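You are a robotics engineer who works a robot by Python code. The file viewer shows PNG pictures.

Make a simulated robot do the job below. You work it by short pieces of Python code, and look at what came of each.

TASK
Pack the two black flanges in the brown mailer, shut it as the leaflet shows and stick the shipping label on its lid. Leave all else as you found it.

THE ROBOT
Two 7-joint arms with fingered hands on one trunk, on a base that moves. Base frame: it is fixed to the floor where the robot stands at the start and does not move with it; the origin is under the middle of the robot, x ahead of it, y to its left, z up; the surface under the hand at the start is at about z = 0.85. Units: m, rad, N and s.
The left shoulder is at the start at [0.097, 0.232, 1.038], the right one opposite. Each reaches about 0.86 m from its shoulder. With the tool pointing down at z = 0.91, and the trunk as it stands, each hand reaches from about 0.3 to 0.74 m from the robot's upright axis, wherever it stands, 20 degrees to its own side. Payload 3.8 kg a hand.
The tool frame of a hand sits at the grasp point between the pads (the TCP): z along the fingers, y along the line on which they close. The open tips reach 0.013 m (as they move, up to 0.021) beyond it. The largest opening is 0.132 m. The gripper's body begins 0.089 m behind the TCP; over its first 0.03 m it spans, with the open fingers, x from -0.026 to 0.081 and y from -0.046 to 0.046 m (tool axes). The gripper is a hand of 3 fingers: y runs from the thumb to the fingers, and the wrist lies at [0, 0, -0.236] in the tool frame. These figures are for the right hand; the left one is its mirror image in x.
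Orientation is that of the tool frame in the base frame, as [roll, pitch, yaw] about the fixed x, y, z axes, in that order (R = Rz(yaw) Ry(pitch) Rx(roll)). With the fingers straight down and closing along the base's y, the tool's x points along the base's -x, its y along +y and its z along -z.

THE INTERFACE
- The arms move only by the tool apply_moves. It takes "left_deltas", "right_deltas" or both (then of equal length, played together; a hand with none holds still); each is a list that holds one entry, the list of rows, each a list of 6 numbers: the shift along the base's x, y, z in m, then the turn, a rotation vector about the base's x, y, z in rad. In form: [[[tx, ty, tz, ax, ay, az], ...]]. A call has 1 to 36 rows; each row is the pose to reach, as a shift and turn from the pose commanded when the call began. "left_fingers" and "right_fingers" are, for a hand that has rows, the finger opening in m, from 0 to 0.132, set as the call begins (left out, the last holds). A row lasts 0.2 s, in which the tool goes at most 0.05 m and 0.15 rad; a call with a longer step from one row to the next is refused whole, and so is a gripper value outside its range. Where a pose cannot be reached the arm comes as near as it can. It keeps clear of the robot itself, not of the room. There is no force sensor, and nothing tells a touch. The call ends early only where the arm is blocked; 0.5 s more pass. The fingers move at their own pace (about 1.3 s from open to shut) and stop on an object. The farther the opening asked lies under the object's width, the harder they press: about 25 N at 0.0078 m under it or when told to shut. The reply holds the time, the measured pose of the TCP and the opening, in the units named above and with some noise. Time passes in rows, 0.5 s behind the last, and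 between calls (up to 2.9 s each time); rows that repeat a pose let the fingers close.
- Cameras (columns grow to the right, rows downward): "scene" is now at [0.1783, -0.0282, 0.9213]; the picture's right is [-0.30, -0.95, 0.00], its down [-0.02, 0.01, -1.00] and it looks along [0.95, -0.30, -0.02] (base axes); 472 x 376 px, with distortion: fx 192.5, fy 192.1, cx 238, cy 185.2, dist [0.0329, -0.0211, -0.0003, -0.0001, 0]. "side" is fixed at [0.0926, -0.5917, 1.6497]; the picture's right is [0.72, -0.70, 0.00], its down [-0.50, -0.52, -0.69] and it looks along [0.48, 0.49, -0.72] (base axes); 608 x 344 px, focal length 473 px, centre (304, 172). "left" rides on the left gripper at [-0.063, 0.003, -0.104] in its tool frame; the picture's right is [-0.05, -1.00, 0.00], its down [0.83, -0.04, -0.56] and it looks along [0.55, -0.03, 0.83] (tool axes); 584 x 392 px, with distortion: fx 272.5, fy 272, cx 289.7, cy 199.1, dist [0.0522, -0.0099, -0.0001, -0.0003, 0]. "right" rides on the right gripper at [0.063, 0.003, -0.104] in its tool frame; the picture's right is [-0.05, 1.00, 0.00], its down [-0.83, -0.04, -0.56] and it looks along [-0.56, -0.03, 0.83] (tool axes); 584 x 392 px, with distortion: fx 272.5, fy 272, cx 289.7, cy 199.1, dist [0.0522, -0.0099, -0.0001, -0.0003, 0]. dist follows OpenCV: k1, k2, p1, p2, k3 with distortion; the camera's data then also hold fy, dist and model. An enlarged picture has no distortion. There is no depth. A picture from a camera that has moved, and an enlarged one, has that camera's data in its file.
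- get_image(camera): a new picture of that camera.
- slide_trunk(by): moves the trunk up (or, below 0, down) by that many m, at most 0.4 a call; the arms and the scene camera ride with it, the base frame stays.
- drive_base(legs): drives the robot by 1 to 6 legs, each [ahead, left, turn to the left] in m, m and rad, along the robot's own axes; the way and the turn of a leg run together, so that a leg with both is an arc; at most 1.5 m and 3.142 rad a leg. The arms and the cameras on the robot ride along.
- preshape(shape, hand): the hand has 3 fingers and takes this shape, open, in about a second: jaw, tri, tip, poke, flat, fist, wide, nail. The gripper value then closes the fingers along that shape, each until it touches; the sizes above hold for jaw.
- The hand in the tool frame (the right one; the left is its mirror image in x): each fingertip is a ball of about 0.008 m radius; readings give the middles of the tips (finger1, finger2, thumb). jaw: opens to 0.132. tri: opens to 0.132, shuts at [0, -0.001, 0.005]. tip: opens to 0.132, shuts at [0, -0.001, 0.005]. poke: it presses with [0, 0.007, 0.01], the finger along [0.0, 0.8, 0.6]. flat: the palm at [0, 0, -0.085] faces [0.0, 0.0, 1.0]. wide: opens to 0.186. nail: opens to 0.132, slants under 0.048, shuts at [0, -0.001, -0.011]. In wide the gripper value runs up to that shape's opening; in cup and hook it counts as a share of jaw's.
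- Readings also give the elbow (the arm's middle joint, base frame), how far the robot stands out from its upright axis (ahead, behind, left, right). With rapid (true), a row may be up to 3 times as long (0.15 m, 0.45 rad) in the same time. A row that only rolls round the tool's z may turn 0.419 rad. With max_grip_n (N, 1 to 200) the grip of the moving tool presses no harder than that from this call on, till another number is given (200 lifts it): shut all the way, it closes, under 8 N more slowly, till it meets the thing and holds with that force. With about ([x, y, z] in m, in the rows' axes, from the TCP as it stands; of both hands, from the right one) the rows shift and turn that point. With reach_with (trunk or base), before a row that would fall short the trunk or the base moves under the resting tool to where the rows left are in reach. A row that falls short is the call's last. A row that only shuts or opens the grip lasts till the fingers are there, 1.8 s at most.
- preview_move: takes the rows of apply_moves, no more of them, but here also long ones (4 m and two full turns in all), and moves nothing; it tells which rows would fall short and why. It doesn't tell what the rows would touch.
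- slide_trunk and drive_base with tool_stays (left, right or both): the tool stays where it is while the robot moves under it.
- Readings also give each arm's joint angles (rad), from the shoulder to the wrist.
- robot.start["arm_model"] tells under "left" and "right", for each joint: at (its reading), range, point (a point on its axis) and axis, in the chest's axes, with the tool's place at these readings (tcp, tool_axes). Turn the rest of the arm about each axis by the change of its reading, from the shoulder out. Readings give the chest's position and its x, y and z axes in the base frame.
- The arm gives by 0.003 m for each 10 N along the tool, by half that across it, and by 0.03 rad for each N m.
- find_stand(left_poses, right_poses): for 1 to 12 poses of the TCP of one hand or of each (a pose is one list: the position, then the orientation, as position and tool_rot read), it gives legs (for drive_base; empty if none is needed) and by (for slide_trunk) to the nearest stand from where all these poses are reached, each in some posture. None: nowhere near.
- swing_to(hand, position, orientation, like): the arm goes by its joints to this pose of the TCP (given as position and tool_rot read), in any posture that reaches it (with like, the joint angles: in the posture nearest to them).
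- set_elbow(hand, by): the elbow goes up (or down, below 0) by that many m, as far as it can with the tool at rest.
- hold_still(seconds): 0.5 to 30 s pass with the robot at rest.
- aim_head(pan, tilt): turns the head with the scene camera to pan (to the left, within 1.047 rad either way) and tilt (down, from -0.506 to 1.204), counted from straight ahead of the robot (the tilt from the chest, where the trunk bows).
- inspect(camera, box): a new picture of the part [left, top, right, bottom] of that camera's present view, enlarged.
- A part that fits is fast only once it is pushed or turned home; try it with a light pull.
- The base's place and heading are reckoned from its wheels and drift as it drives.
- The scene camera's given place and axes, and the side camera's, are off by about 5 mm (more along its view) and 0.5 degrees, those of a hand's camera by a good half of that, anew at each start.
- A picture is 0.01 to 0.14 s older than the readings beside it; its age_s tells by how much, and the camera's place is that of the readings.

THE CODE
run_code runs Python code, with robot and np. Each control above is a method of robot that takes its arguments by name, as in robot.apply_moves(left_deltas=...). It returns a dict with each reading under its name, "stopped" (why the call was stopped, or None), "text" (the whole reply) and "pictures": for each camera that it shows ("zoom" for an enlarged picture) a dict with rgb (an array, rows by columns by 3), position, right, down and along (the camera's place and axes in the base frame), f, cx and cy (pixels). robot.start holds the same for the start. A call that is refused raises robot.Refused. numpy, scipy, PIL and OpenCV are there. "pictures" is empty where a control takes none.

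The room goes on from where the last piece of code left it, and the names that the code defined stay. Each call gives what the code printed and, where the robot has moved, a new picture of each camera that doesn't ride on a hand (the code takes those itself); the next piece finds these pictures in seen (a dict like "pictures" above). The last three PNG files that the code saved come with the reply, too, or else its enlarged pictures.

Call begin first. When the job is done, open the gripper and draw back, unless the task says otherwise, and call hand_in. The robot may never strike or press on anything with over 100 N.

Request:
begin()

```text
The code runs in /workdir/runs/start0.
clock: 0.0
left_position: [0.504, 0.0569, 1.0227]
left_tool_rot: [3.141, 0.001, 3.141]
left_opening: 0.132
left_shape: jaw
left_fingertips: [[-0.0121, 0.0736, 0.0046], [0.0132, 0.0742, 0.0059], [0.0001, -0.0745, 0.0035]]
left_joint angles: [2.457, 0.892, -1.285, 1.496, -1.166, 1.826, -0.354]
left_elbow: [0.3774, 0.3158, 1.1706]
right_position: [0.4002, -0.3682, 1.0226]
right_tool_rot: [-3.141, 0.0, -3.141]
right_opening: 0.1318
right_shape: jaw
right_fingertips: [[0.0119, 0.0738, 0.0051], [-0.012, 0.074, 0.0049], [-0.0001, -0.0744, 0.0045]]
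right_joint angles: [0.744, 2.487, -0.066, 1.847, -0.696, 1.492, 1.901]
right_elbow: [0.1145, -0.4489, 1.2627]
trunk travel left (down, up): [-0.325, 0.157]
robot x, y, heading: [0.0026, 0.0014, -0.003]
stands out: [0.591, 0.283, 0.381, 0.524]
chest position: [0.0513, -0.0003, 1.0256]
chest axes: [[0.8578, 0.0, -0.514], [0.0, 1.0, 0.0], [0.514, 0.0, 0.8578]]
head pan, tilt: [-0.304, 0.024]
at 0 s; pictures: scene, side
```

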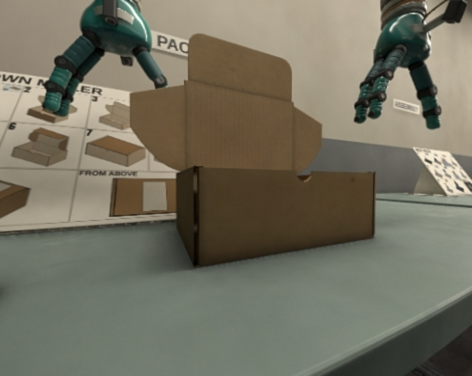

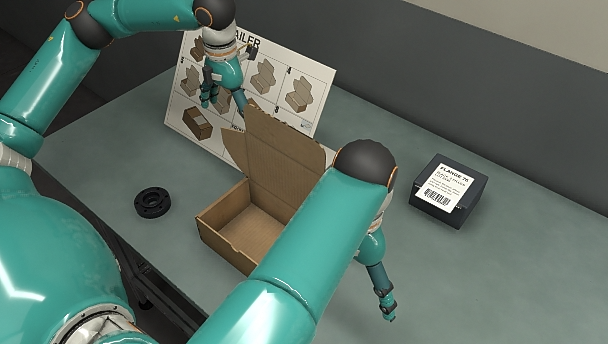

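```python
from PIL import Image
import cv2, json
print(robot.start.keys())
print(robot.start['arm_model'])
def sv(p,name,scale=1):
    im=Image.fromarray(np.asarray(p['rgb']).astype(np.uint8))
    if scale!=1: im=im.resize((int(im.width*scale),int(im.height*scale)),Image.LANCZOS)
    im.save(name)
for c in ['left','right']:
    r=robot.get_image(camera=c)
    p=r['pictures'][c]
    print({k:v for k,v in p.items() if k!='rgb'})
    sv(p,c+'.png',1.5)
r=robot.inspect(camera='side',box=[150,20,350,180])
sv(r['pictures']['zoom'],'z.png')
print({k:v for k,v in r['pictures']['zoom'].items() if k!='rgb'})
```

```text
dict_keys(['stopped', 'text', 'clock', 'left_position', 'left_tool_rot', 'left_opening', 'left_shape', 'left_fingertips', 'left_joint angles', 'left_elbow', 'right_position', 'right_tool_rot', 'right_opening', 'right_shape', 'right_fingertips', 'right_joint angles', 'right_elbow', 'trunk travel left (down, up)', 'robot x, y, heading', 'stands out', 'chest position', 'chest axes', 'head pan, tilt', 'pictures', 'arm_model'])
{'left': {'at': [2.45742, 0.89134, -1.28439, 1.49487, -1.16623, 1.82544, -0.35378], 'range': [[-1.15192, 2.96706], [-0.40143, 2.56563], [-2.56563, 2.56563], [0.03491, 2.51327], [-2.86234, 2.86234], [-2.00713, 2.00713], [-3.00197, 3.00197]], 'point': [[0.02, 0.1739, 0.0], [0.0329, 0.2322, 0.0346], [0.0836, 0.2653, 0.11], [0.2056, 0.3149, 0.2956], [0.2359, 0.2407, 0.355], [0.268, 0.0571, 0.4337], [0.2963, 0.057, 0.3865]], 'axis': [[0.0, -0.9553, -0.2955], [-0.7749, -0.1868, 0.6038], [-0.5248, -0.3424, -0.7794], [0.8429, -0.0809, -0.532], [-0.1585, 0.9074, -0.3892], [0.8045, 0.3473, 0.4819], [-0.514, 0.0005, 0.8578]], 'slides': [False, False, False, False, False, False, False], 'tcp': [0.3895, 0.0569, 0.231], 'tool_axes': [[-0.8578, -0.0008, -0.514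], [-0.0004, 1.0, -0.0008], [0.514, -0.0005, -0.8578]]}, 'right': {'at': [0.74334, 2.48709, -0.06702, 1.84726, -0.69708, 1.49173, 1.90154], 'range': [[-1.15192, 2.96706], [-0.40143, 2.56563], [-2.56563, 2.56563], [0.03491, 2.51327], [-2.86234, 2.86234], [-2.00713, 2.00713], [-3.00197, 3.00197]], 'point': [[0.02, -0.1739, 0.0], [0.0338, -0.2413, 0.0051], [-0.004, -0.3046, 0.0678], [-0.0695, -0.4477, 0.2322], [0.0065, -0.4343, 0.2954], [0.1783, -0.3688, 0.38], [0.2066, -0.3688, 0.3328]], 'axis': [[0.0, -0.9553, 0.2955], [-0.7362, -0.2, -0.6466], [-0.3912, -0.6539, 0.6476], [-0.5017, 0.7415, 0.4456], [0.849, 0.3234, 0.4178], [-0.2783, 0.9459, -0.1667], [0.5147, 0.0003, -0.8574]], 'slides': [False, False, False, False, False, False, False], 'tcp': [0.2999, -0.3687, 0.1773], 'tool_axes': [[-0.8574, 0.0003, -0.5147], [0.0001, 1.0, 0.0004], [0.5147, 0.0003, -0.8574]]}}
{'position': array([0.5672, 0.0597, 1.1279]), 'right': array([ 0.0526, -0.9986,  0.0016]), 'down': array([-0.8302, -0.0429,  0.5558]), 'along': array([-0.5549, -0.0306, -0.8313]), 'f': 272.5, 'cx': 289.7, 'cy': 199.1, 'fy': 272.0, 'dist': array([ 0.0522, -0.0099, -0.0001, -0.0003,  0.    ]), 'model': 'radial', 'age_s': 0.015}
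{'position': array([ 0.3376, -0.3665,  1.1261]), 'right': array([0.0516, 0.9986, 0.0012]), 'down': array([ 0.8301, -0.0436,  0.556 ]), 'along': array([ 0.5552, -0.0277, -0.8312]), 'f': 272.5, 'cx': 289.7, 'cy': 199.1, 'fy': 272.0, 'dist': array([ 0.0522, -0.0099, -0.0001, -0.0003,  0.    ]), 'model': 'radial', 'age_s': 0.036}
{'position': array([ 0.0926, -0.5917,  1.6497]), 'right': array([ 0.7156, -0.6985,  0.    ]), 'down': array([-0.5049, -0.5172, -0.6911]), 'along': array([ 0.4827,  0.4945, -0.7228]), 'f': 1016.0, 'cx': 420.1, 'cy': 326.8, 'age_s': 0.11}
at 0 s; pictures: left.png, right.png, z.png
```

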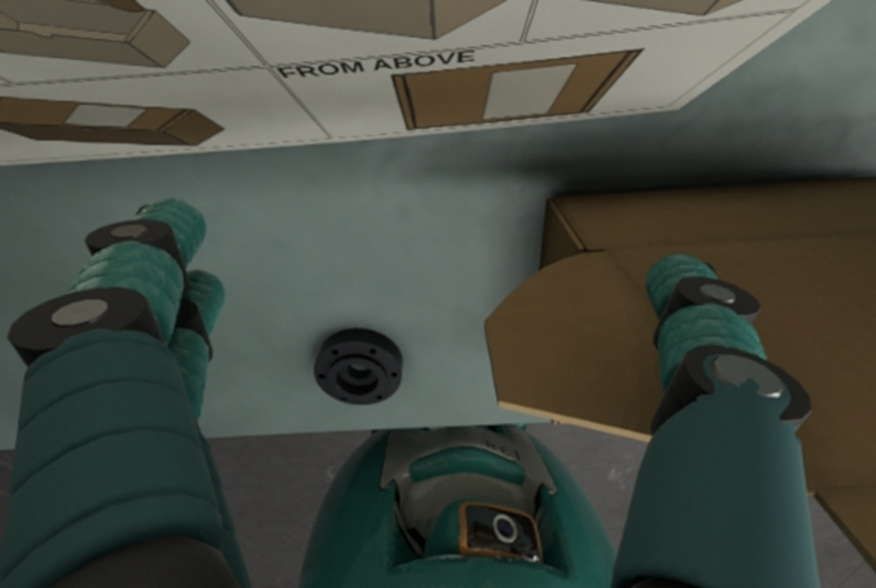

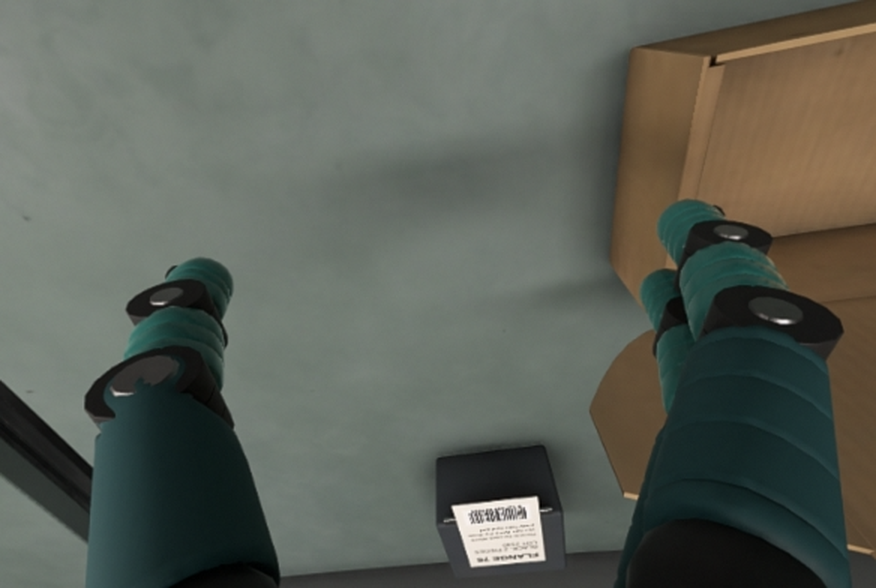

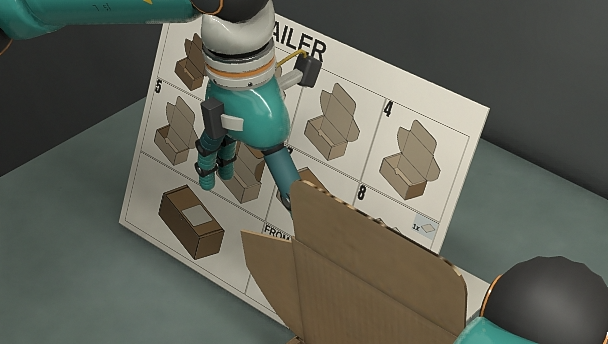

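```python
from scipy.spatial.transform import Rotation as Rot
S={'r':robot.start}
def upd(r):
    if 'left_position' in r: S['r']=r
    if r.get('stopped'): print('STOPPED:',r['stopped'])
    return r
def pose(h):
    r=S['r']; return np.array(r[h+'_position']), Rot.from_euler('xyz',r[h+'_tool_rot'])
def zoom(cam,box,name='z.png',scale=1):
    r=robot.inspect(camera=cam,box=[int(b) for b in box]); p=r['pictures']['zoom']; sv(p,name,scale); return p
def img(cam,name=None,scale=1.5):
    r=robot.get_image(camera=cam); p=r['pictures'][cam]; sv(p,name or cam+'.png',scale); return p
p=zoom('scene',[0,60,200,240],'a.png',2)
p=zoom('side',[390,135,510,235],'b.png',1.5)
p=zoom('side',[110,150,330,300],'c.png',1.5)
print(robot.get_image(camera='scene').keys())
```

```text
dict_keys(['stopped', 'text', 'taken', 'pictures'])
at 0 s; pictures: a.png, b.png, c.png
```

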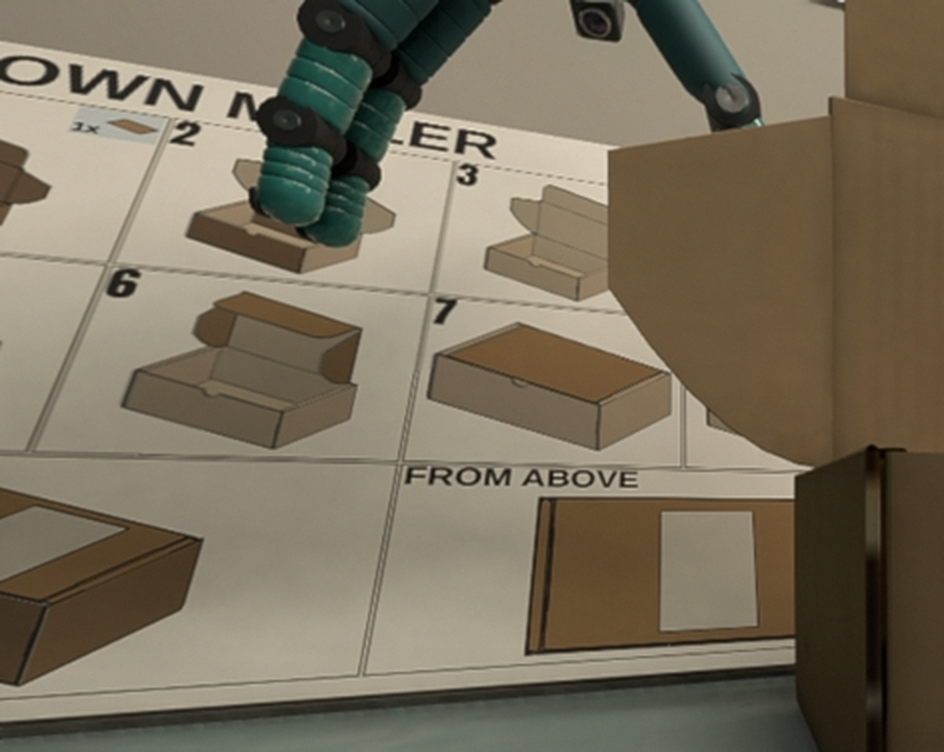

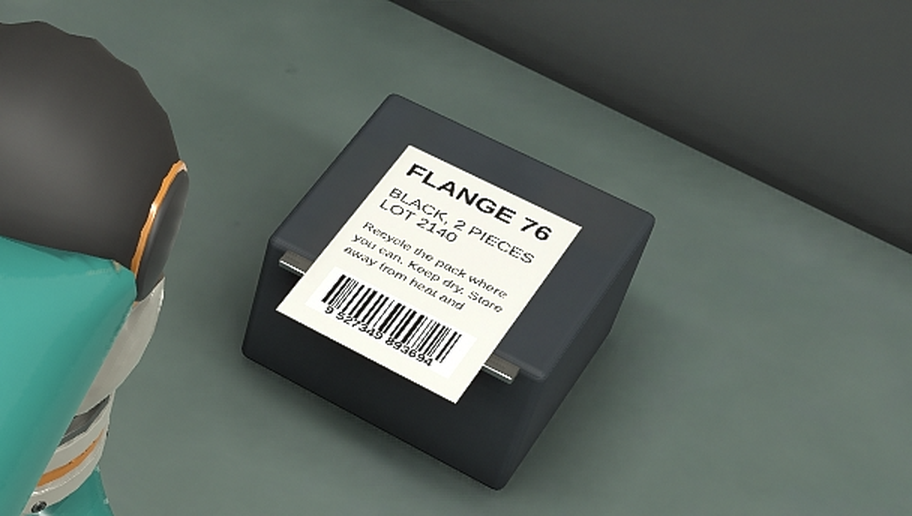

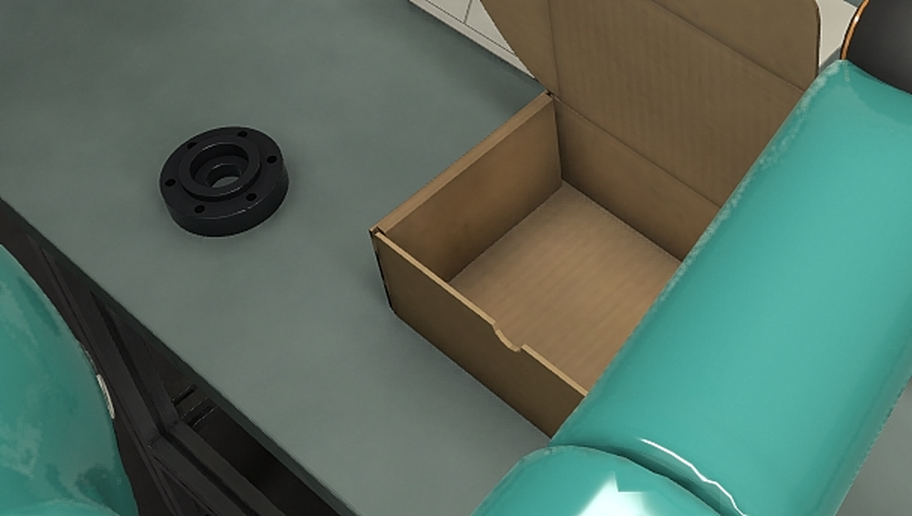

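```python
CMD={h:pose(h) for h in ['left','right']}
def sync(h=None):
    for k in ([h] if h else ['left','right']): CMD[k]=pose(k)
def interp(p0,R0,p1,R1,step,rstep,n=None):
    rv=(R1*R0.inv()).as_rotvec()
    if n is None: n=max(1,int(np.ceil(np.linalg.norm(p1-p0)/step-1e-9)),int(np.ceil(np.linalg.norm(rv)/rstep-1e-9)))
    return [(p0+(p1-p0)*i/n, Rot.from_rotvec(rv*i/n)*R0) for i in range(1,n+1)]
def rows_of(h,poses):
    p0,R0=CMD[h]
    return [[*map(float,p-p0),*map(float,(R*R0.inv()).as_rotvec())] for p,R in poses]
def run(paths,fingers=None,verbose=True,**kw):
    # paths: {hand:[(p,R)...]}
    n=max(len(v) for v in paths.values())
    paths={h:v+[v[-1]]*(n-len(v)) for h,v in paths.items()}
    r=None
    for i in range(0,n,36):
        a=dict(kw)
        for h,v in paths.items():
            a[h+'_deltas']=[rows_of(h,v[i:i+36])]
            if fingers and h in fingers and fingers[h] is not None: a[h+'_fingers']=float(fingers[h])
        r=upd(robot.apply_moves(**a))
        bad=False
        for h,v in paths.items():
            CMD[h]=v[i:i+36][-1]
            p,R=pose(h); e=p-CMD[h][0]; er=(R*CMD[h][1].inv()).as_rotvec()
            if verbose: print(h,'at',p.round(4),'err mm',(e*1000).round(1),'rot err',er.round(3),'open',r[h+'_opening'])
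            if r.get('stopped'): bad=True
        if bad:
            print(r['text']); 
            for h in paths: sync(h)
            break
    return r
def path(h,wps,step=0.03,rstep=0.12,start=None):
    p,R=start or CMD[h]; out=[]
    for w in wps:
        p1=np.array(w[0],float) if w[0] is not None else p
        R1=w[1] if (len(w)>1 and w[1] is not None) else R
        out+=interp(p,R,p1,R1,step,rstep); p,R=p1,R1
    return out
def go(h,p=None,R=None,f=None,step=0.03,rstep=0.12,hold=0,**kw):
    pa=path(h,[(p,R)],step,rstep); pa+= [pa[-1]]*hold
    return run({h:pa},{h:f},**kw)
def rel(h,d,f=None,**kw):
    return go(h,CMD[h][0]+np.array(d,float),None,f,**kw)
def prev(h,wps):
    ps=[]; p,R=CMD[h]
    for w in wps:
        p=np.array(w[0],float) if w[0] is not None else p
        R=w[1] if (len(w)>1 and w[1] is not None) else R
        ps.append((p,R))
    r=robot.preview_move(**{h+'_deltas':[rows_of(h,ps)]}); print(r['text']); return r
DOWN=Rot.from_euler('xyz',[np.pi,0,np.pi])
def Rz(a): return Rot.from_rotvec([0,0,np.radians(a)])
def Ry(a): return Rot.from_rotvec([0,np.radians(a),0])
def Rx(a): return Rot.from_rotvec([np.radians(a),0,0])
r=run({'left':path('left',[([0.45,0.10,1.10],DOWN),([0.38,0.36,1.12],DOWN)])})
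print(r['text'])
r=upd(robot.aim_head(pan=0.35,tilt=0.05)); print(r['text'])
img('scene','a.png',2)
zoom('side',[150,20,350,180],'b.png',2)
```

```text
left at [0.398  0.2926 1.1134] err mm [ 18.  -67.4  -6.6] rot err [-0.002 -0.001 -0.001] open 0.132
clock: 2.7
left_position: [0.398, 0.2926, 1.1134]
left_tool_rot: [-3.14, 0.001, 3.141]
left_opening: 0.132
left_shape: jaw
left_fingertips: [[-0.0121, 0.0736, 0.0046], [0.0132, 0.0742, 0.0059], [0.0001, -0.0745, 0.0035]]
left_joint angles: [2.957, 1.58, -1.677, 1.78, -0.916, 2.012, -0.674]
left_elbow: [0.2166, 0.4834, 1.2063]
left hand out of reach, approached as far as the arm can: row 11 (row 11: joint 1, 6 at its end (1 is at the shoulder); short by 0.011 m and 0.0 rad)
right_position: [0.4004, -0.3684, 1.0224]
right_tool_rot: [3.14, 0.0, -3.141]
right_opening: 0.1318
right_shape: jaw
right_fingertips: [[0.0119, 0.0738, 0.0051], [-0.012, 0.074, 0.0049], [-0.0001, -0.0744, 0.0045]]
right_joint angles: [0.744, 2.487, -0.066, 1.847, -0.696, 1.492, 1.901]
right_elbow: [0.1145, -0.4489, 1.2627]
left joints allow a turn about the tool's z of: [2.269, -3.665]
trunk travel left (down, up): [-0.325, 0.157]
robot x, y, heading: [0.0026, 0.0014, -0.003]
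stands out: [0.486, 0.283, 0.554, 0.524]
chest position: [0.0515, -0.0005, 1.0255]
chest axes: [[0.8576, 0.0, -0.5143], [0.0, 1.0, 0.0002], [0.5143, -0.0002, 0.8576]]
head pan, tilt: [-0.304, 0.024]
clock: 4.1
left_position: [0.398, 0.2924, 1.1135]
left_tool_rot: [3.141, 0.001, 3.141]
left_opening: 0.132
left_shape: jaw
left_fingertips: [[-0.0121, 0.0736, 0.0046], [0.0132, 0.0742, 0.0059], [0.0001, -0.0745, 0.0035]]
left_joint angles: [2.955, 1.578, -1.676, 1.78, -0.918, 2.014, -0.674]
left_elbow: [0.2166, 0.4834, 1.2063]
right_position: [0.4002, -0.3682, 1.0226]
right_tool_rot: [-3.141, 0.0, -3.141]
right_opening: 0.1318
right_shape: jaw
right_fingertips: [[0.0119, 0.0738, 0.0051], [-0.012, 0.074, 0.0049], [-0.0001, -0.0744, 0.0045]]
right_joint angles: [0.744, 2.487, -0.066, 1.847, -0.696, 1.492, 1.901]
right_elbow: [0.1145, -0.4489, 1.2627]
trunk travel left (down, up): [-0.325, 0.157]
robot x, y, heading: [0.0026, 0.0014, -0.003]
stands out: [0.486, 0.284, 0.554, 0.524]
chest position: [0.0513, -0.0003, 1.0256]
chest axes: [[0.8577, 0.0, -0.5141], [0.0, 1.0, 0.0], [0.5141, 0.0, 0.8577]]
head pan, tilt: [0.353, 0.051]
at 4 s; pictures: scene, side, a.png, b.png
```

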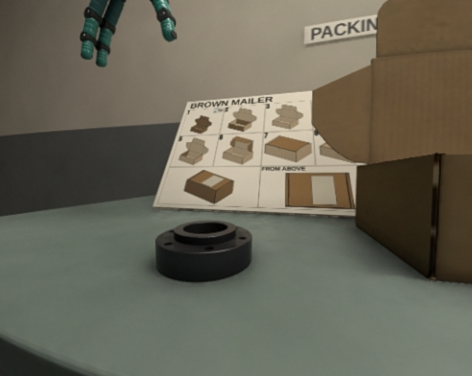

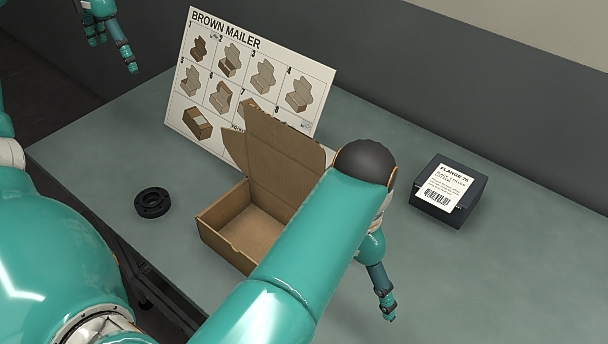

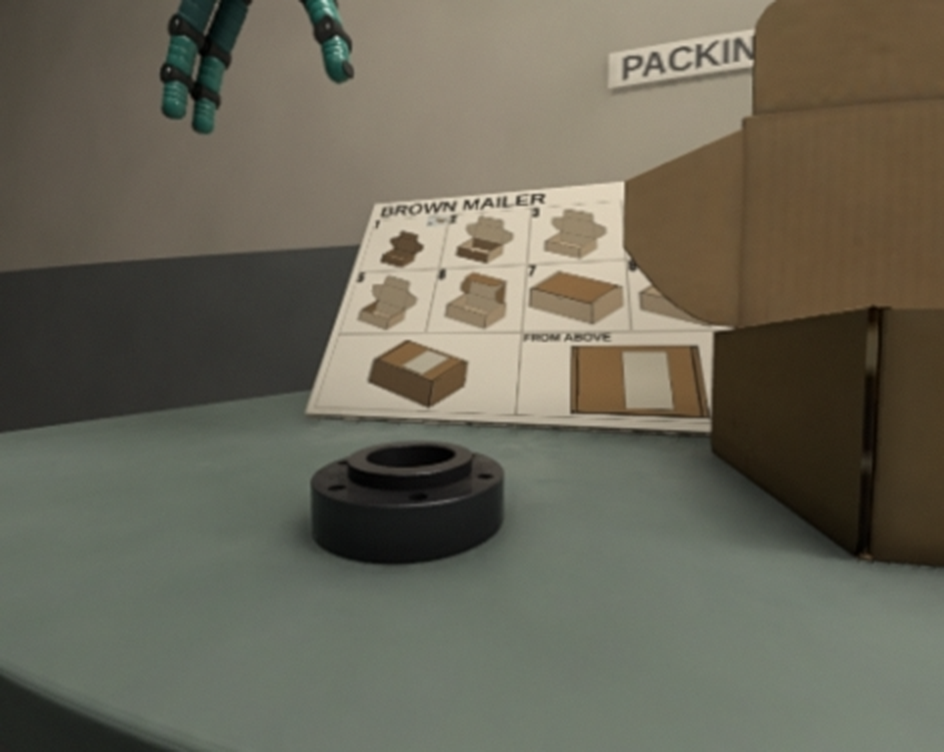

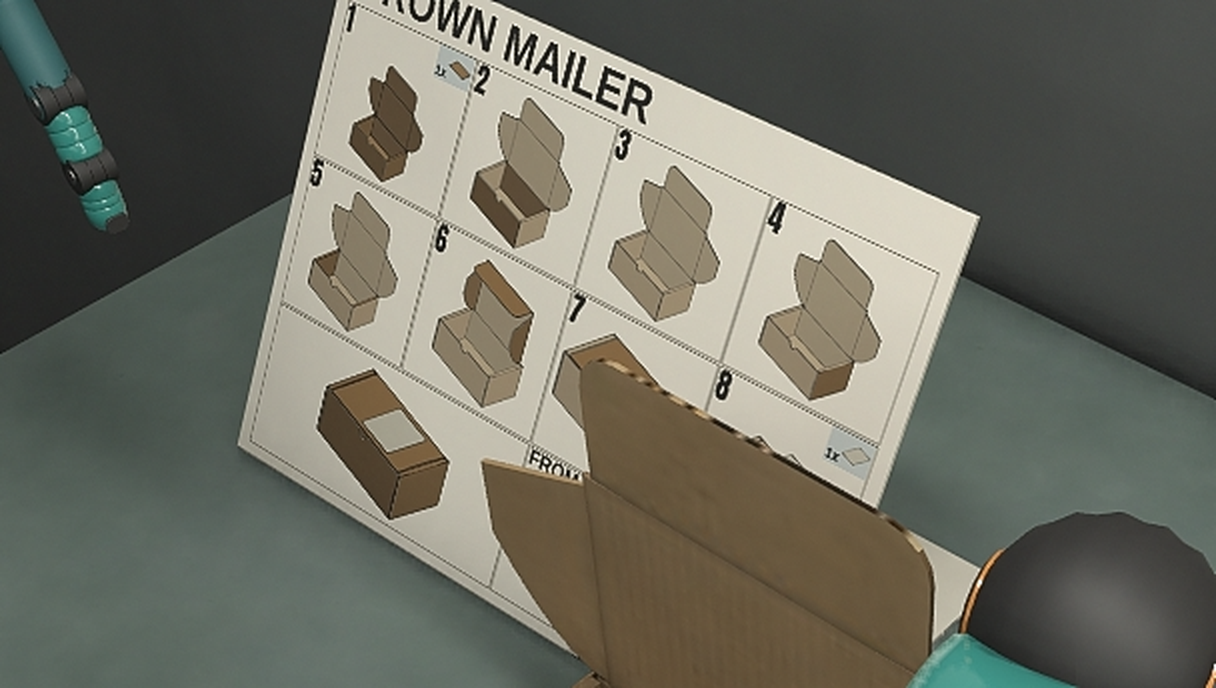

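```python
sync()
zoom('scene',[180,95,330,215],'a.png',2)
zoom('scene',[215,128,320,172],'b.png',2)
zoom('side',[200,68,250,120],'c.png',2)
```

```text
at 4 s; pictures: a.png, b.png, c.png
```

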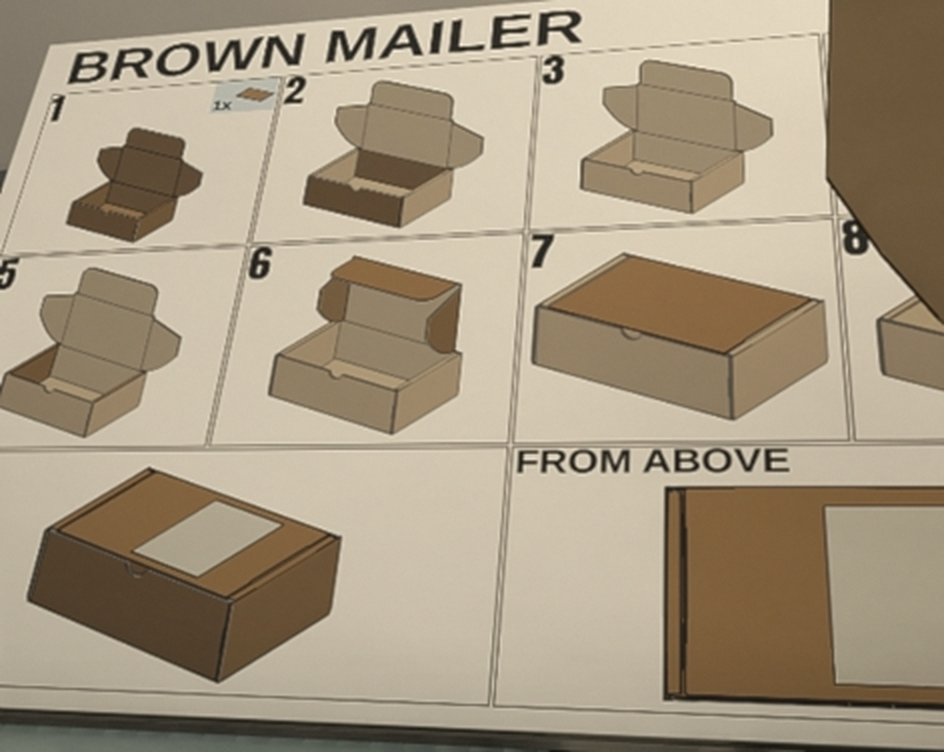

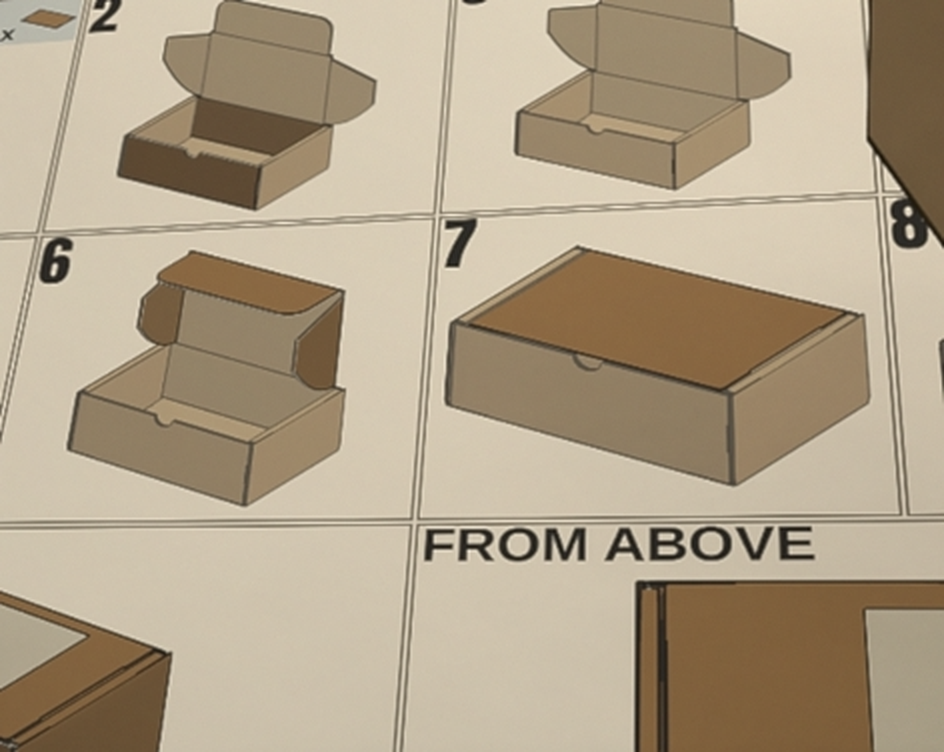

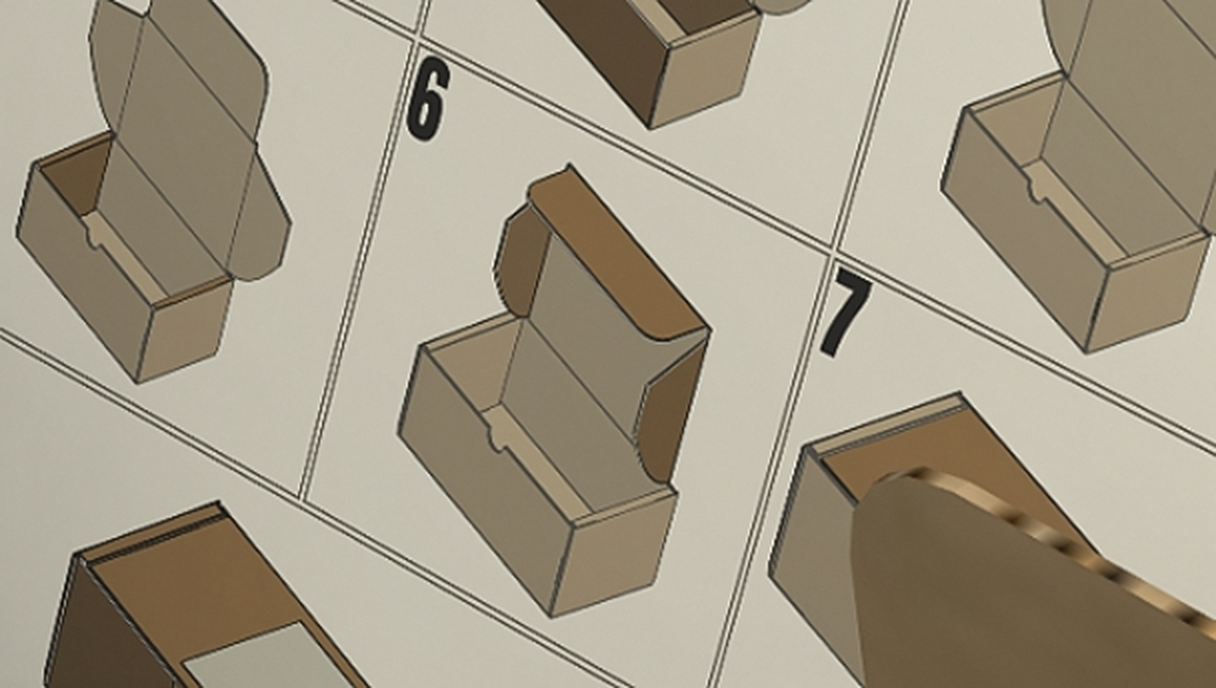

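```python
zoom('scene',[255,160,365,215],'c.png',2)
r=upd(robot.aim_head(pan=-0.9,tilt=0.1))
img('scene','a.png',2)
r=upd(robot.aim_head(pan=1.0,tilt=0.1))
img('scene','b.png',2)
```

```text
at 8 s; pictures: scene, side, c.png, a.png, b.png
```

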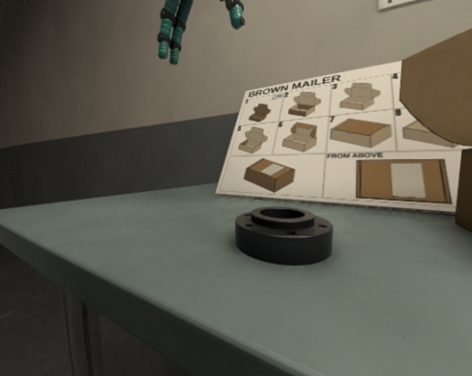

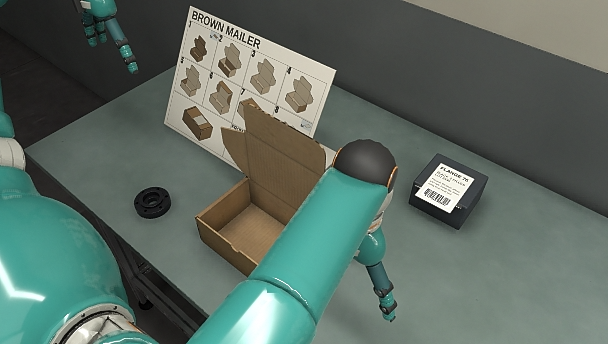

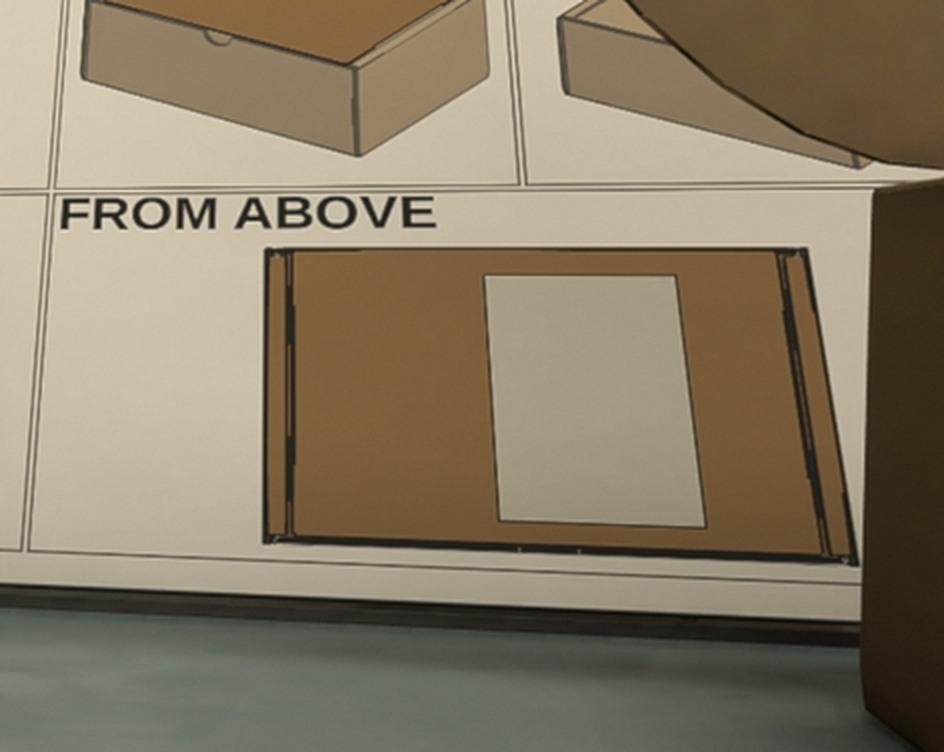

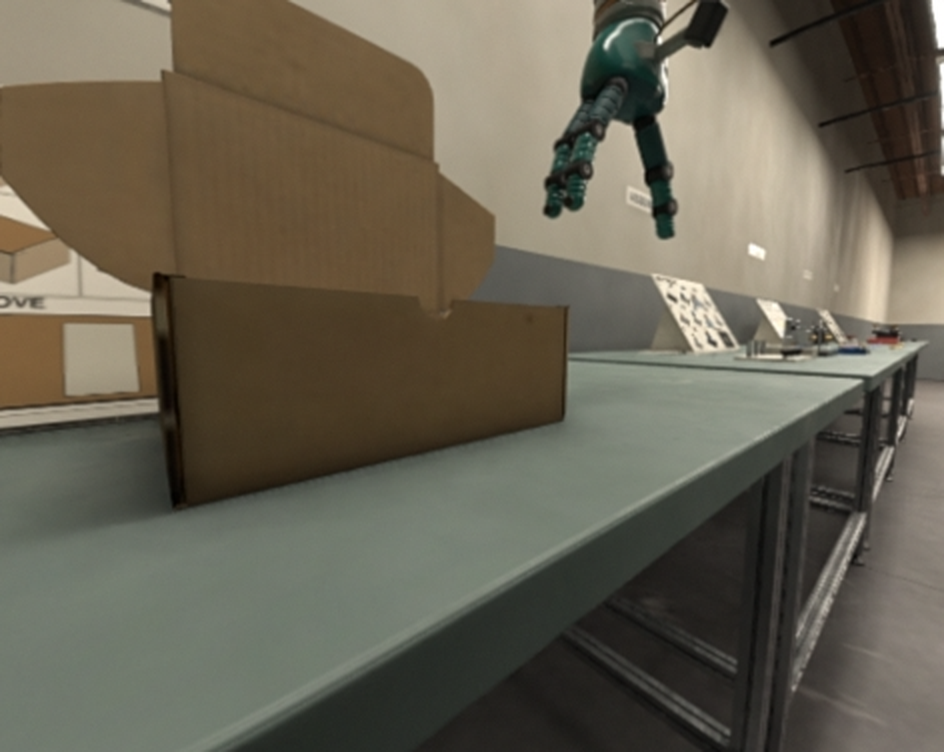

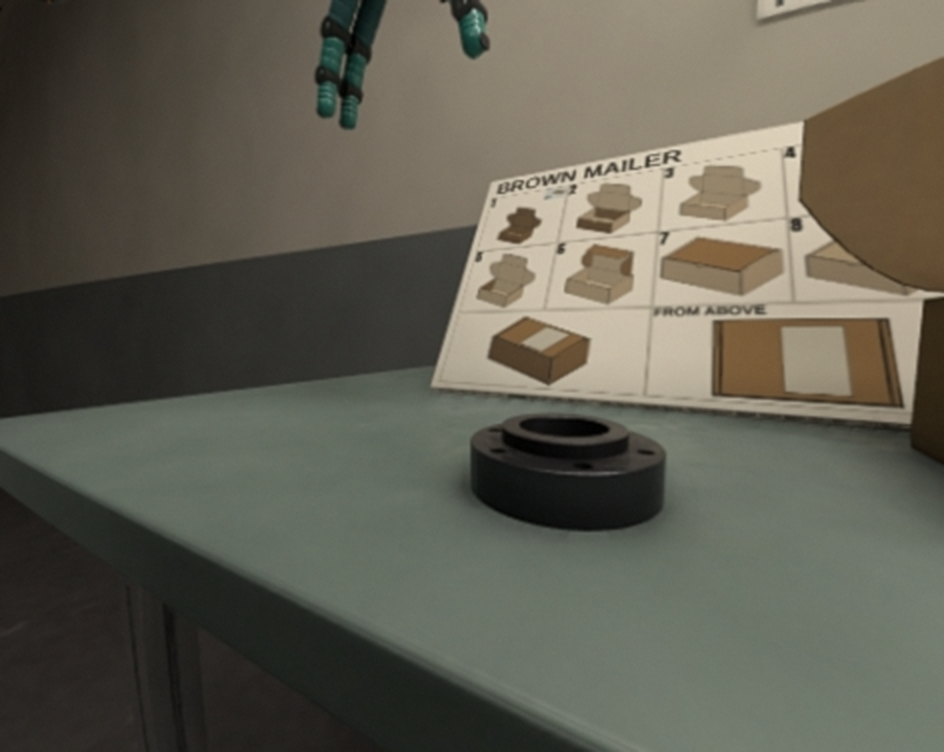

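```python
def run(paths,fingers=None,verbose=True,**kw):
    n=max(len(v) for v in paths.values())
    paths={h:v+[v[-1]]*(n-len(v)) for h,v in paths.items()}
    r=None
    for i in range(0,n,36):
        a=dict(kw)
        for h,v in paths.items():
            a[h+'_deltas']=[rows_of(h,v[i:i+36])]
            if fingers and h in fingers and fingers[h] is not None: a[h+'_fingers']=float(fingers[h])
        r=upd(robot.apply_moves(**a))
        bad=bool(r.get('stopped')) or ('out of reach' in r['text']) or ('short by' in r['text'])
        for h,v in paths.items():
            CMD[h]=v[i:i+36][-1]
            p,R=pose(h); e=p-CMD[h][0]; er=(R*CMD[h][1].inv()).as_rotvec()
            if verbose: print(h,'at',p.round(4),'err mm',(e*1000).round(1),'rot err',er.round(3),'open',r[h+'_opening'],'q',r[h+'_joint angles'])
        known=set(k for k in r.keys())
        extra=[l for l in r['text'].split('\n') if l.split(':')[0] not in known]
        if extra: print('  !',extra)
        if bad:
            print('BAD')
            for h in paths: sync(h)
            r['bad']=True
            break
    return r
def ray(p,u,v):
    x=(u-p['cx'])/p['f']; y=(v-p['cy'])/p.get('fy',p['f'])
    if 'dist' in p:
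        K=np.array([[p['f'],0,p['cx']],[0,p.get('fy',p['f']),p['cy']],[0,0,1]])
        x,y=cv2.undistortPoints(np.array([[[u,v]]],float),K,np.array(p['dist'],float))[0,0]
    d=x*np.array(p['right'])+y*np.array(p['down'])+np.array(p['along'])
    return np.array(p['position']),d/np.linalg.norm(d)
def onz(p,u,v,z):
    o,d=ray(p,u,v); return o+d*(z-o[2])/d[2]
def onplane(p,u,v,q,n):
    o,d=ray(p,u,v); return o+d*np.dot(np.array(q)-o,n)/np.dot(d,n)
def proj(p,X):
    X=np.atleast_2d(X)-np.array(p['position'])
    c=np.stack([X@p['right'],X@p['down'],X@p['along']],1)
    x=c[:,0]/c[:,2]; y=c[:,1]/c[:,2]
    if 'dist' in p:
        k1,k2,p1,p2,k3=p['dist']; r2=x*x+y*y; s=1+k1*r2+k2*r2*r2
        x,y=x*s+2*p1*x*y+p2*(r2+2*x*x), y*s+p1*(r2+2*y*y)+2*p2*x*y
    return np.stack([x*p['f']+p['cx'],y*p.get('fy',p['f'])+p['cy']],1)
def tri(obs):
    A=np.zeros((3,3)); b=np.zeros(3); rs=[]
    for p,u,v in obs:
        o,d=ray(p,u,v); M=np.eye(3)-np.outer(d,d); A+=M; b+=M@o; rs.append((o,M))
    X=np.linalg.solve(A,b); return X,[round(1000*float(np.linalg.norm(M@(X-o))),1) for o,M in rs]
r=upd(robot.aim_head(pan=-0.3,tilt=0.0))
r=go('right',[0.36,-0.36,1.14],DOWN)
r=go('right',[0.33,-0.22,1.14],DOWN)
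pR1=img('right','a.png',2)
```

```text
right at [ 0.3575 -0.3621  1.1408] err mm [-2.5 -2.1  0.8] rot err [-0.001 -0.001  0.001] open 0.1318 q [0.82, 2.478, 0.161, 1.614, -0.651, 1.887, 1.955]
right at [ 0.3317 -0.2213  1.1405] err mm [ 1.7 -1.3  0.5] rot err [-0.002 -0.001  0.001] open 0.1318 q [0.56, 2.525, 0.695, 1.749, -0.51, 1.82, 2.403]
at 12 s; pictures: scene, side, a.png
```

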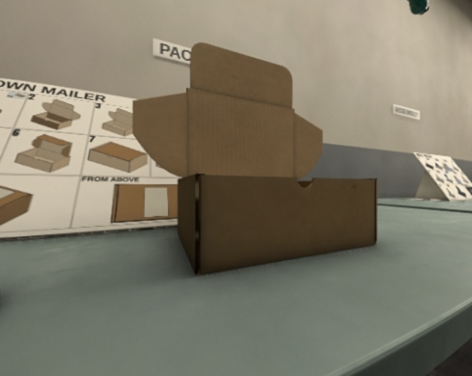

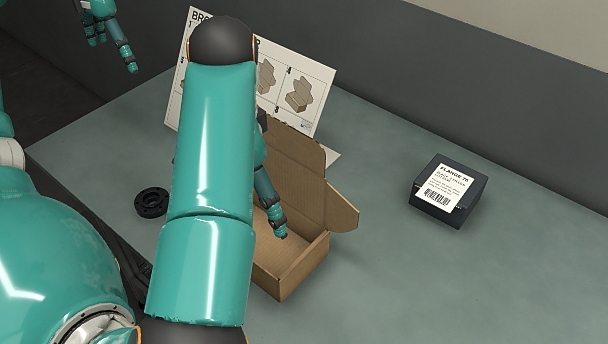

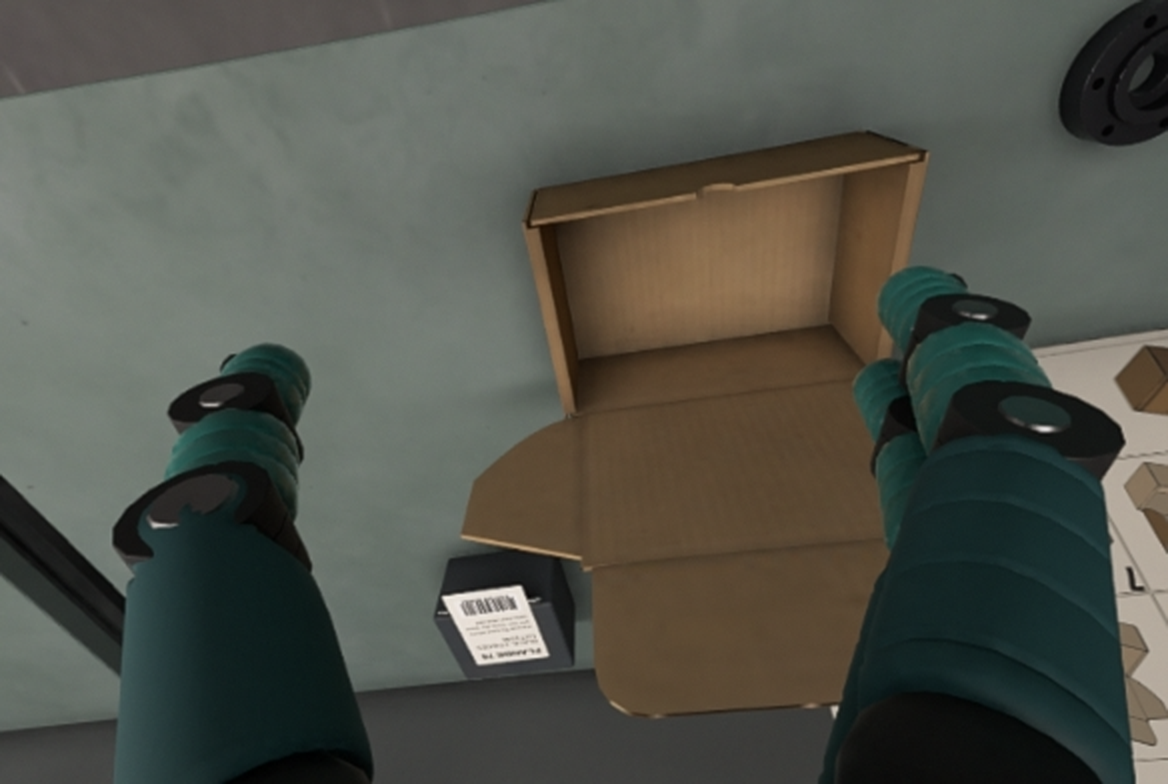

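```python
pS=seen['scene']; pD=seen['side']
for n,(u,v) in dict(FRb=(535,190),FLb=(866,131),inBRb=(580,359),inBLb=(830,325)).items(): print(n,onz(pR1,u/2,v/2,0.85).round(4))
print('FLb scene',onz(pS,197,275,0.85),'FRb scene',onz(pS,377,244,0.85))
print('FRt',tri([(pR1,524/2,224/2),(pS,377,179),(pD,280,281)]))
print('FLt',tri([(pR1,927/2,153/2),(pS,196,174)]))
print('lid top R',tri([(pR1,583/2,568/2),(pS,294,109),(pD,325,179)]))
print('flap R tip',tri([(pR1,462/2,537/2),(pS,322,130),(pD,359,212)]))
print('flange',onz(pD,153,200,0.875))
zoom('side',[230,100,370,310],'a.png',2)
zoom('scene',[120,30,390,290],'b.png',2)
```

```text
FRb [ 0.3563 -0.2553  0.85  ]
FLb [ 0.333  -0.0389  0.85  ]
inBRb [ 0.4916 -0.2313  0.85  ]
inBLb [ 0.4711 -0.0325  0.85  ]
FLb scene [ 0.3386374  -0.04216977  0.85      ] FRb scene [ 0.35810306 -0.26370191  0.85      ]
FRt (array([ 0.35714706, -0.25774285,  0.93139916]), [2.4, 2.9, 3.8])
FLt (array([ 0.33194209, -0.04146517,  0.93166631]), [0.9, 0.9])
lid top R (array([ 0.49245362, -0.23059807,  1.06510466]), [2.9, 2.6, 3.8])
flap R tip (array([ 0.50139937, -0.30057508,  1.03327942]), [3.4, 2.8, 3.4])
flange [0.3199606  0.10518901 0.875     ]
at 12 s; pictures: a.png, b.png
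```

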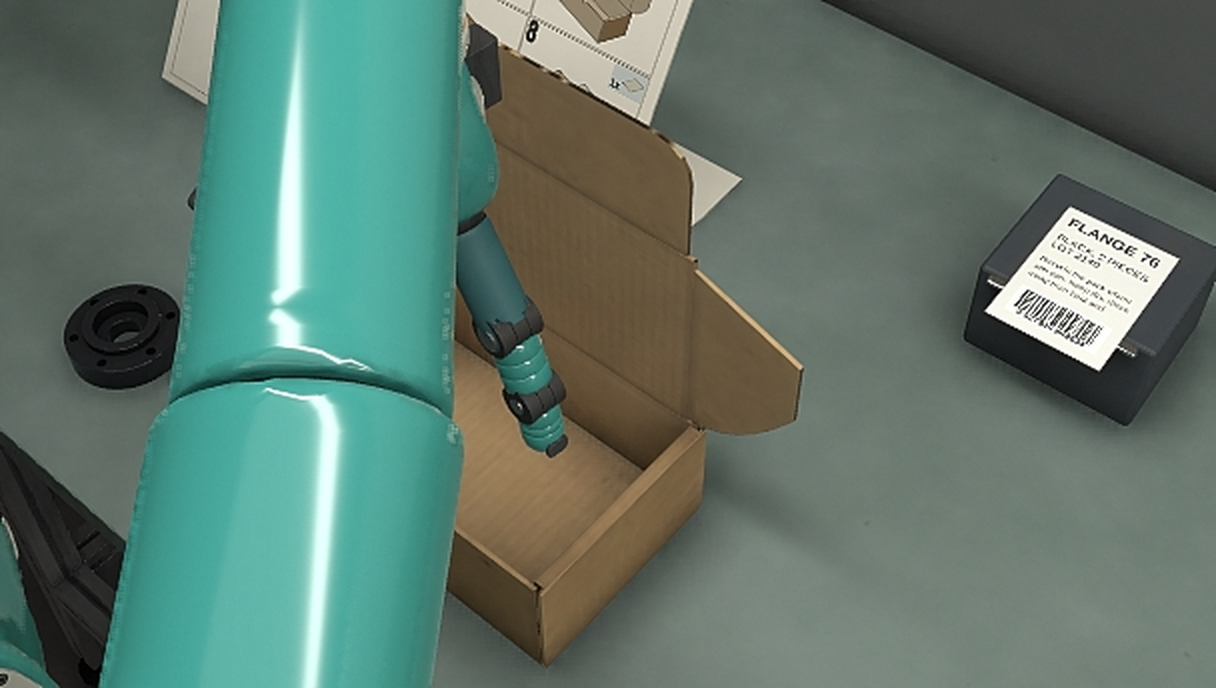

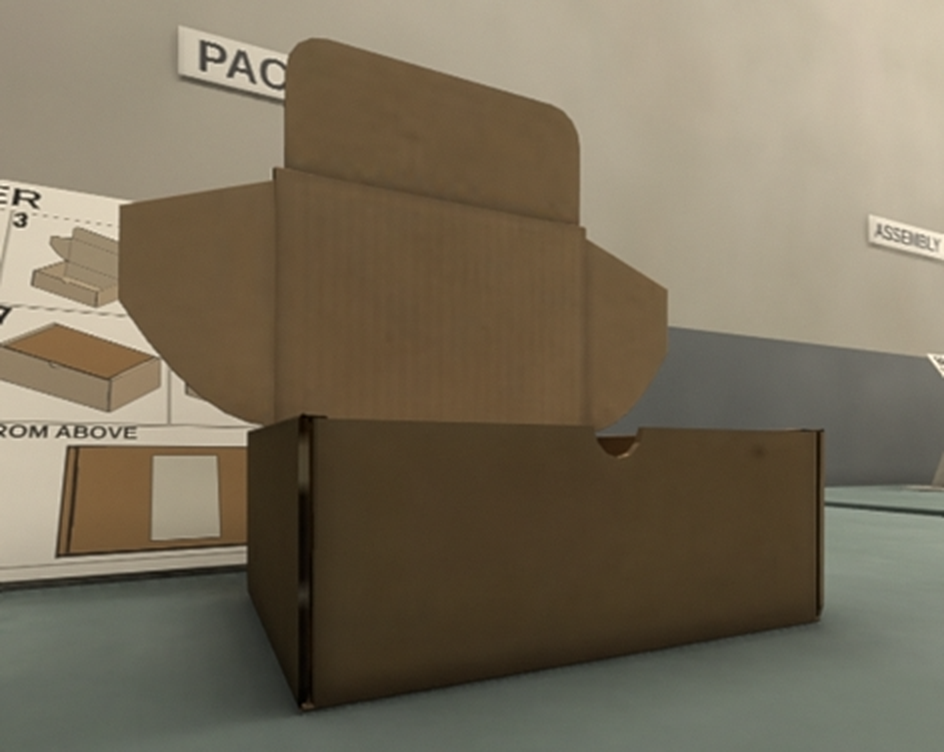

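```python
prev('right',[([0.36,-0.40,1.16],DOWN),([0.56,-0.40,1.16],Rz(60)*DOWN)])
r=run({'right':path('right',[([0.36,-0.40,1.15],DOWN),([0.56,-0.42,1.14],Rz(60)*DOWN)])})
pR2=img('right','a.png',2)
```

```text
right hand would fall short: row 2 (row 2: joint 2, 6 at its end (1 is at the shoulder); short by 0.075 m and 0.384 rad; another posture of the arm reaches the last pose; with reach_with the robot looks for a place from which the rows are in reach)
right fingertips at the last pose, as now bent (base frame): [[0.489, -0.374, 1.155], [0.501, -0.353, 1.155], [0.624, -0.438, 1.156]]
right at [ 0.5052 -0.414   1.1425] err mm [-54.8   6.    2.5] rot err [ 0.003 -0.004 -0.282] open 0.1318 q [-0.082, 2.56, 0.819, 0.801, -0.92, 2.004, 0.852]
BAD
at 15 s; pictures: scene, side, a.png
```

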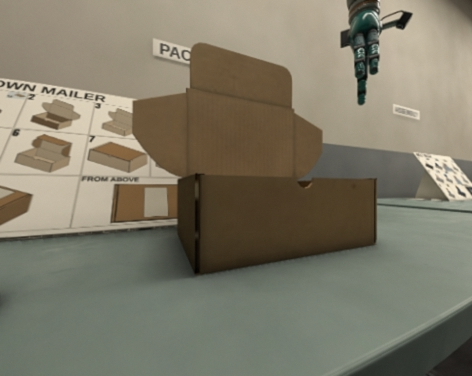

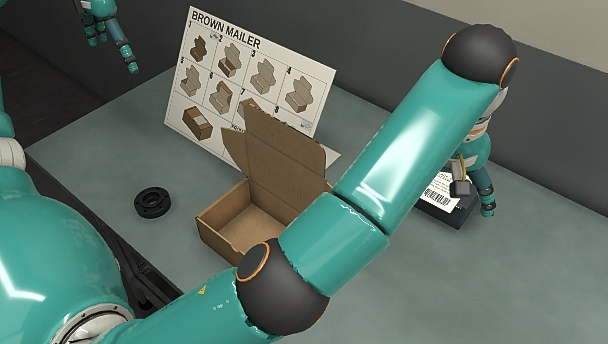

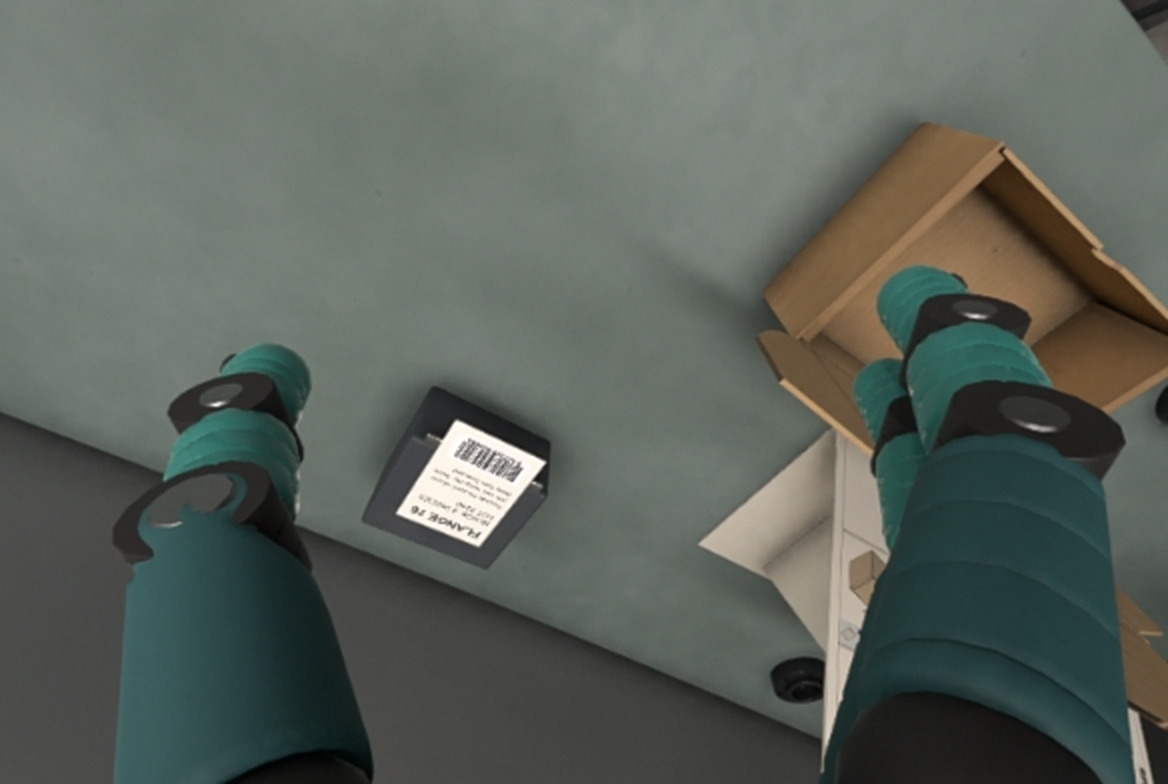

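```python
print('flange2',onz(pR2,400,340,0.87))
print('stand corner',onz(pR2,700/2,545/2,0.85), onz(pR2,832/2,432/2,0.85), onz(pR2,770/2,580/2,0.85))
print('wall', onz(pR2,0,412/2,0.85),onz(pR2,810/2,740/2,0.85))
print('table front', onz(pR1,0,97/2,0.85),onz(pR1,560/2,0,0.85))
pD=seen['side']
print('leaflet bottom L',onz(pD,164,123,0.85),'stand corner',onz(pD,340,154,0.85))
z=zoom('right',[330,200,460,392],'a.png',2)
z2=zoom('side',[150,0,370,200],'b.png',2)
```

```text
flange2 [0.7887428  0.18918321 0.87      ]
stand corner [ 0.71809285 -0.06261294  0.85      ] [ 0.53876064 -0.08590191  0.85      ] [0.70550593 0.03709896 0.85      ]
wall [ 0.99399298 -0.64512191  0.85      ] [0.89286046 0.36046545 0.85      ]
table front [ 0.29002764 -0.5773281   0.85      ] [ 0.25435144 -0.23039931  0.85      ]
leaflet bottom L [0.48936907 0.33560143 0.85      ] stand corner [ 0.73150829 -0.06238759  0.85      ]
at 15 s; pictures: a.png, b.png
```

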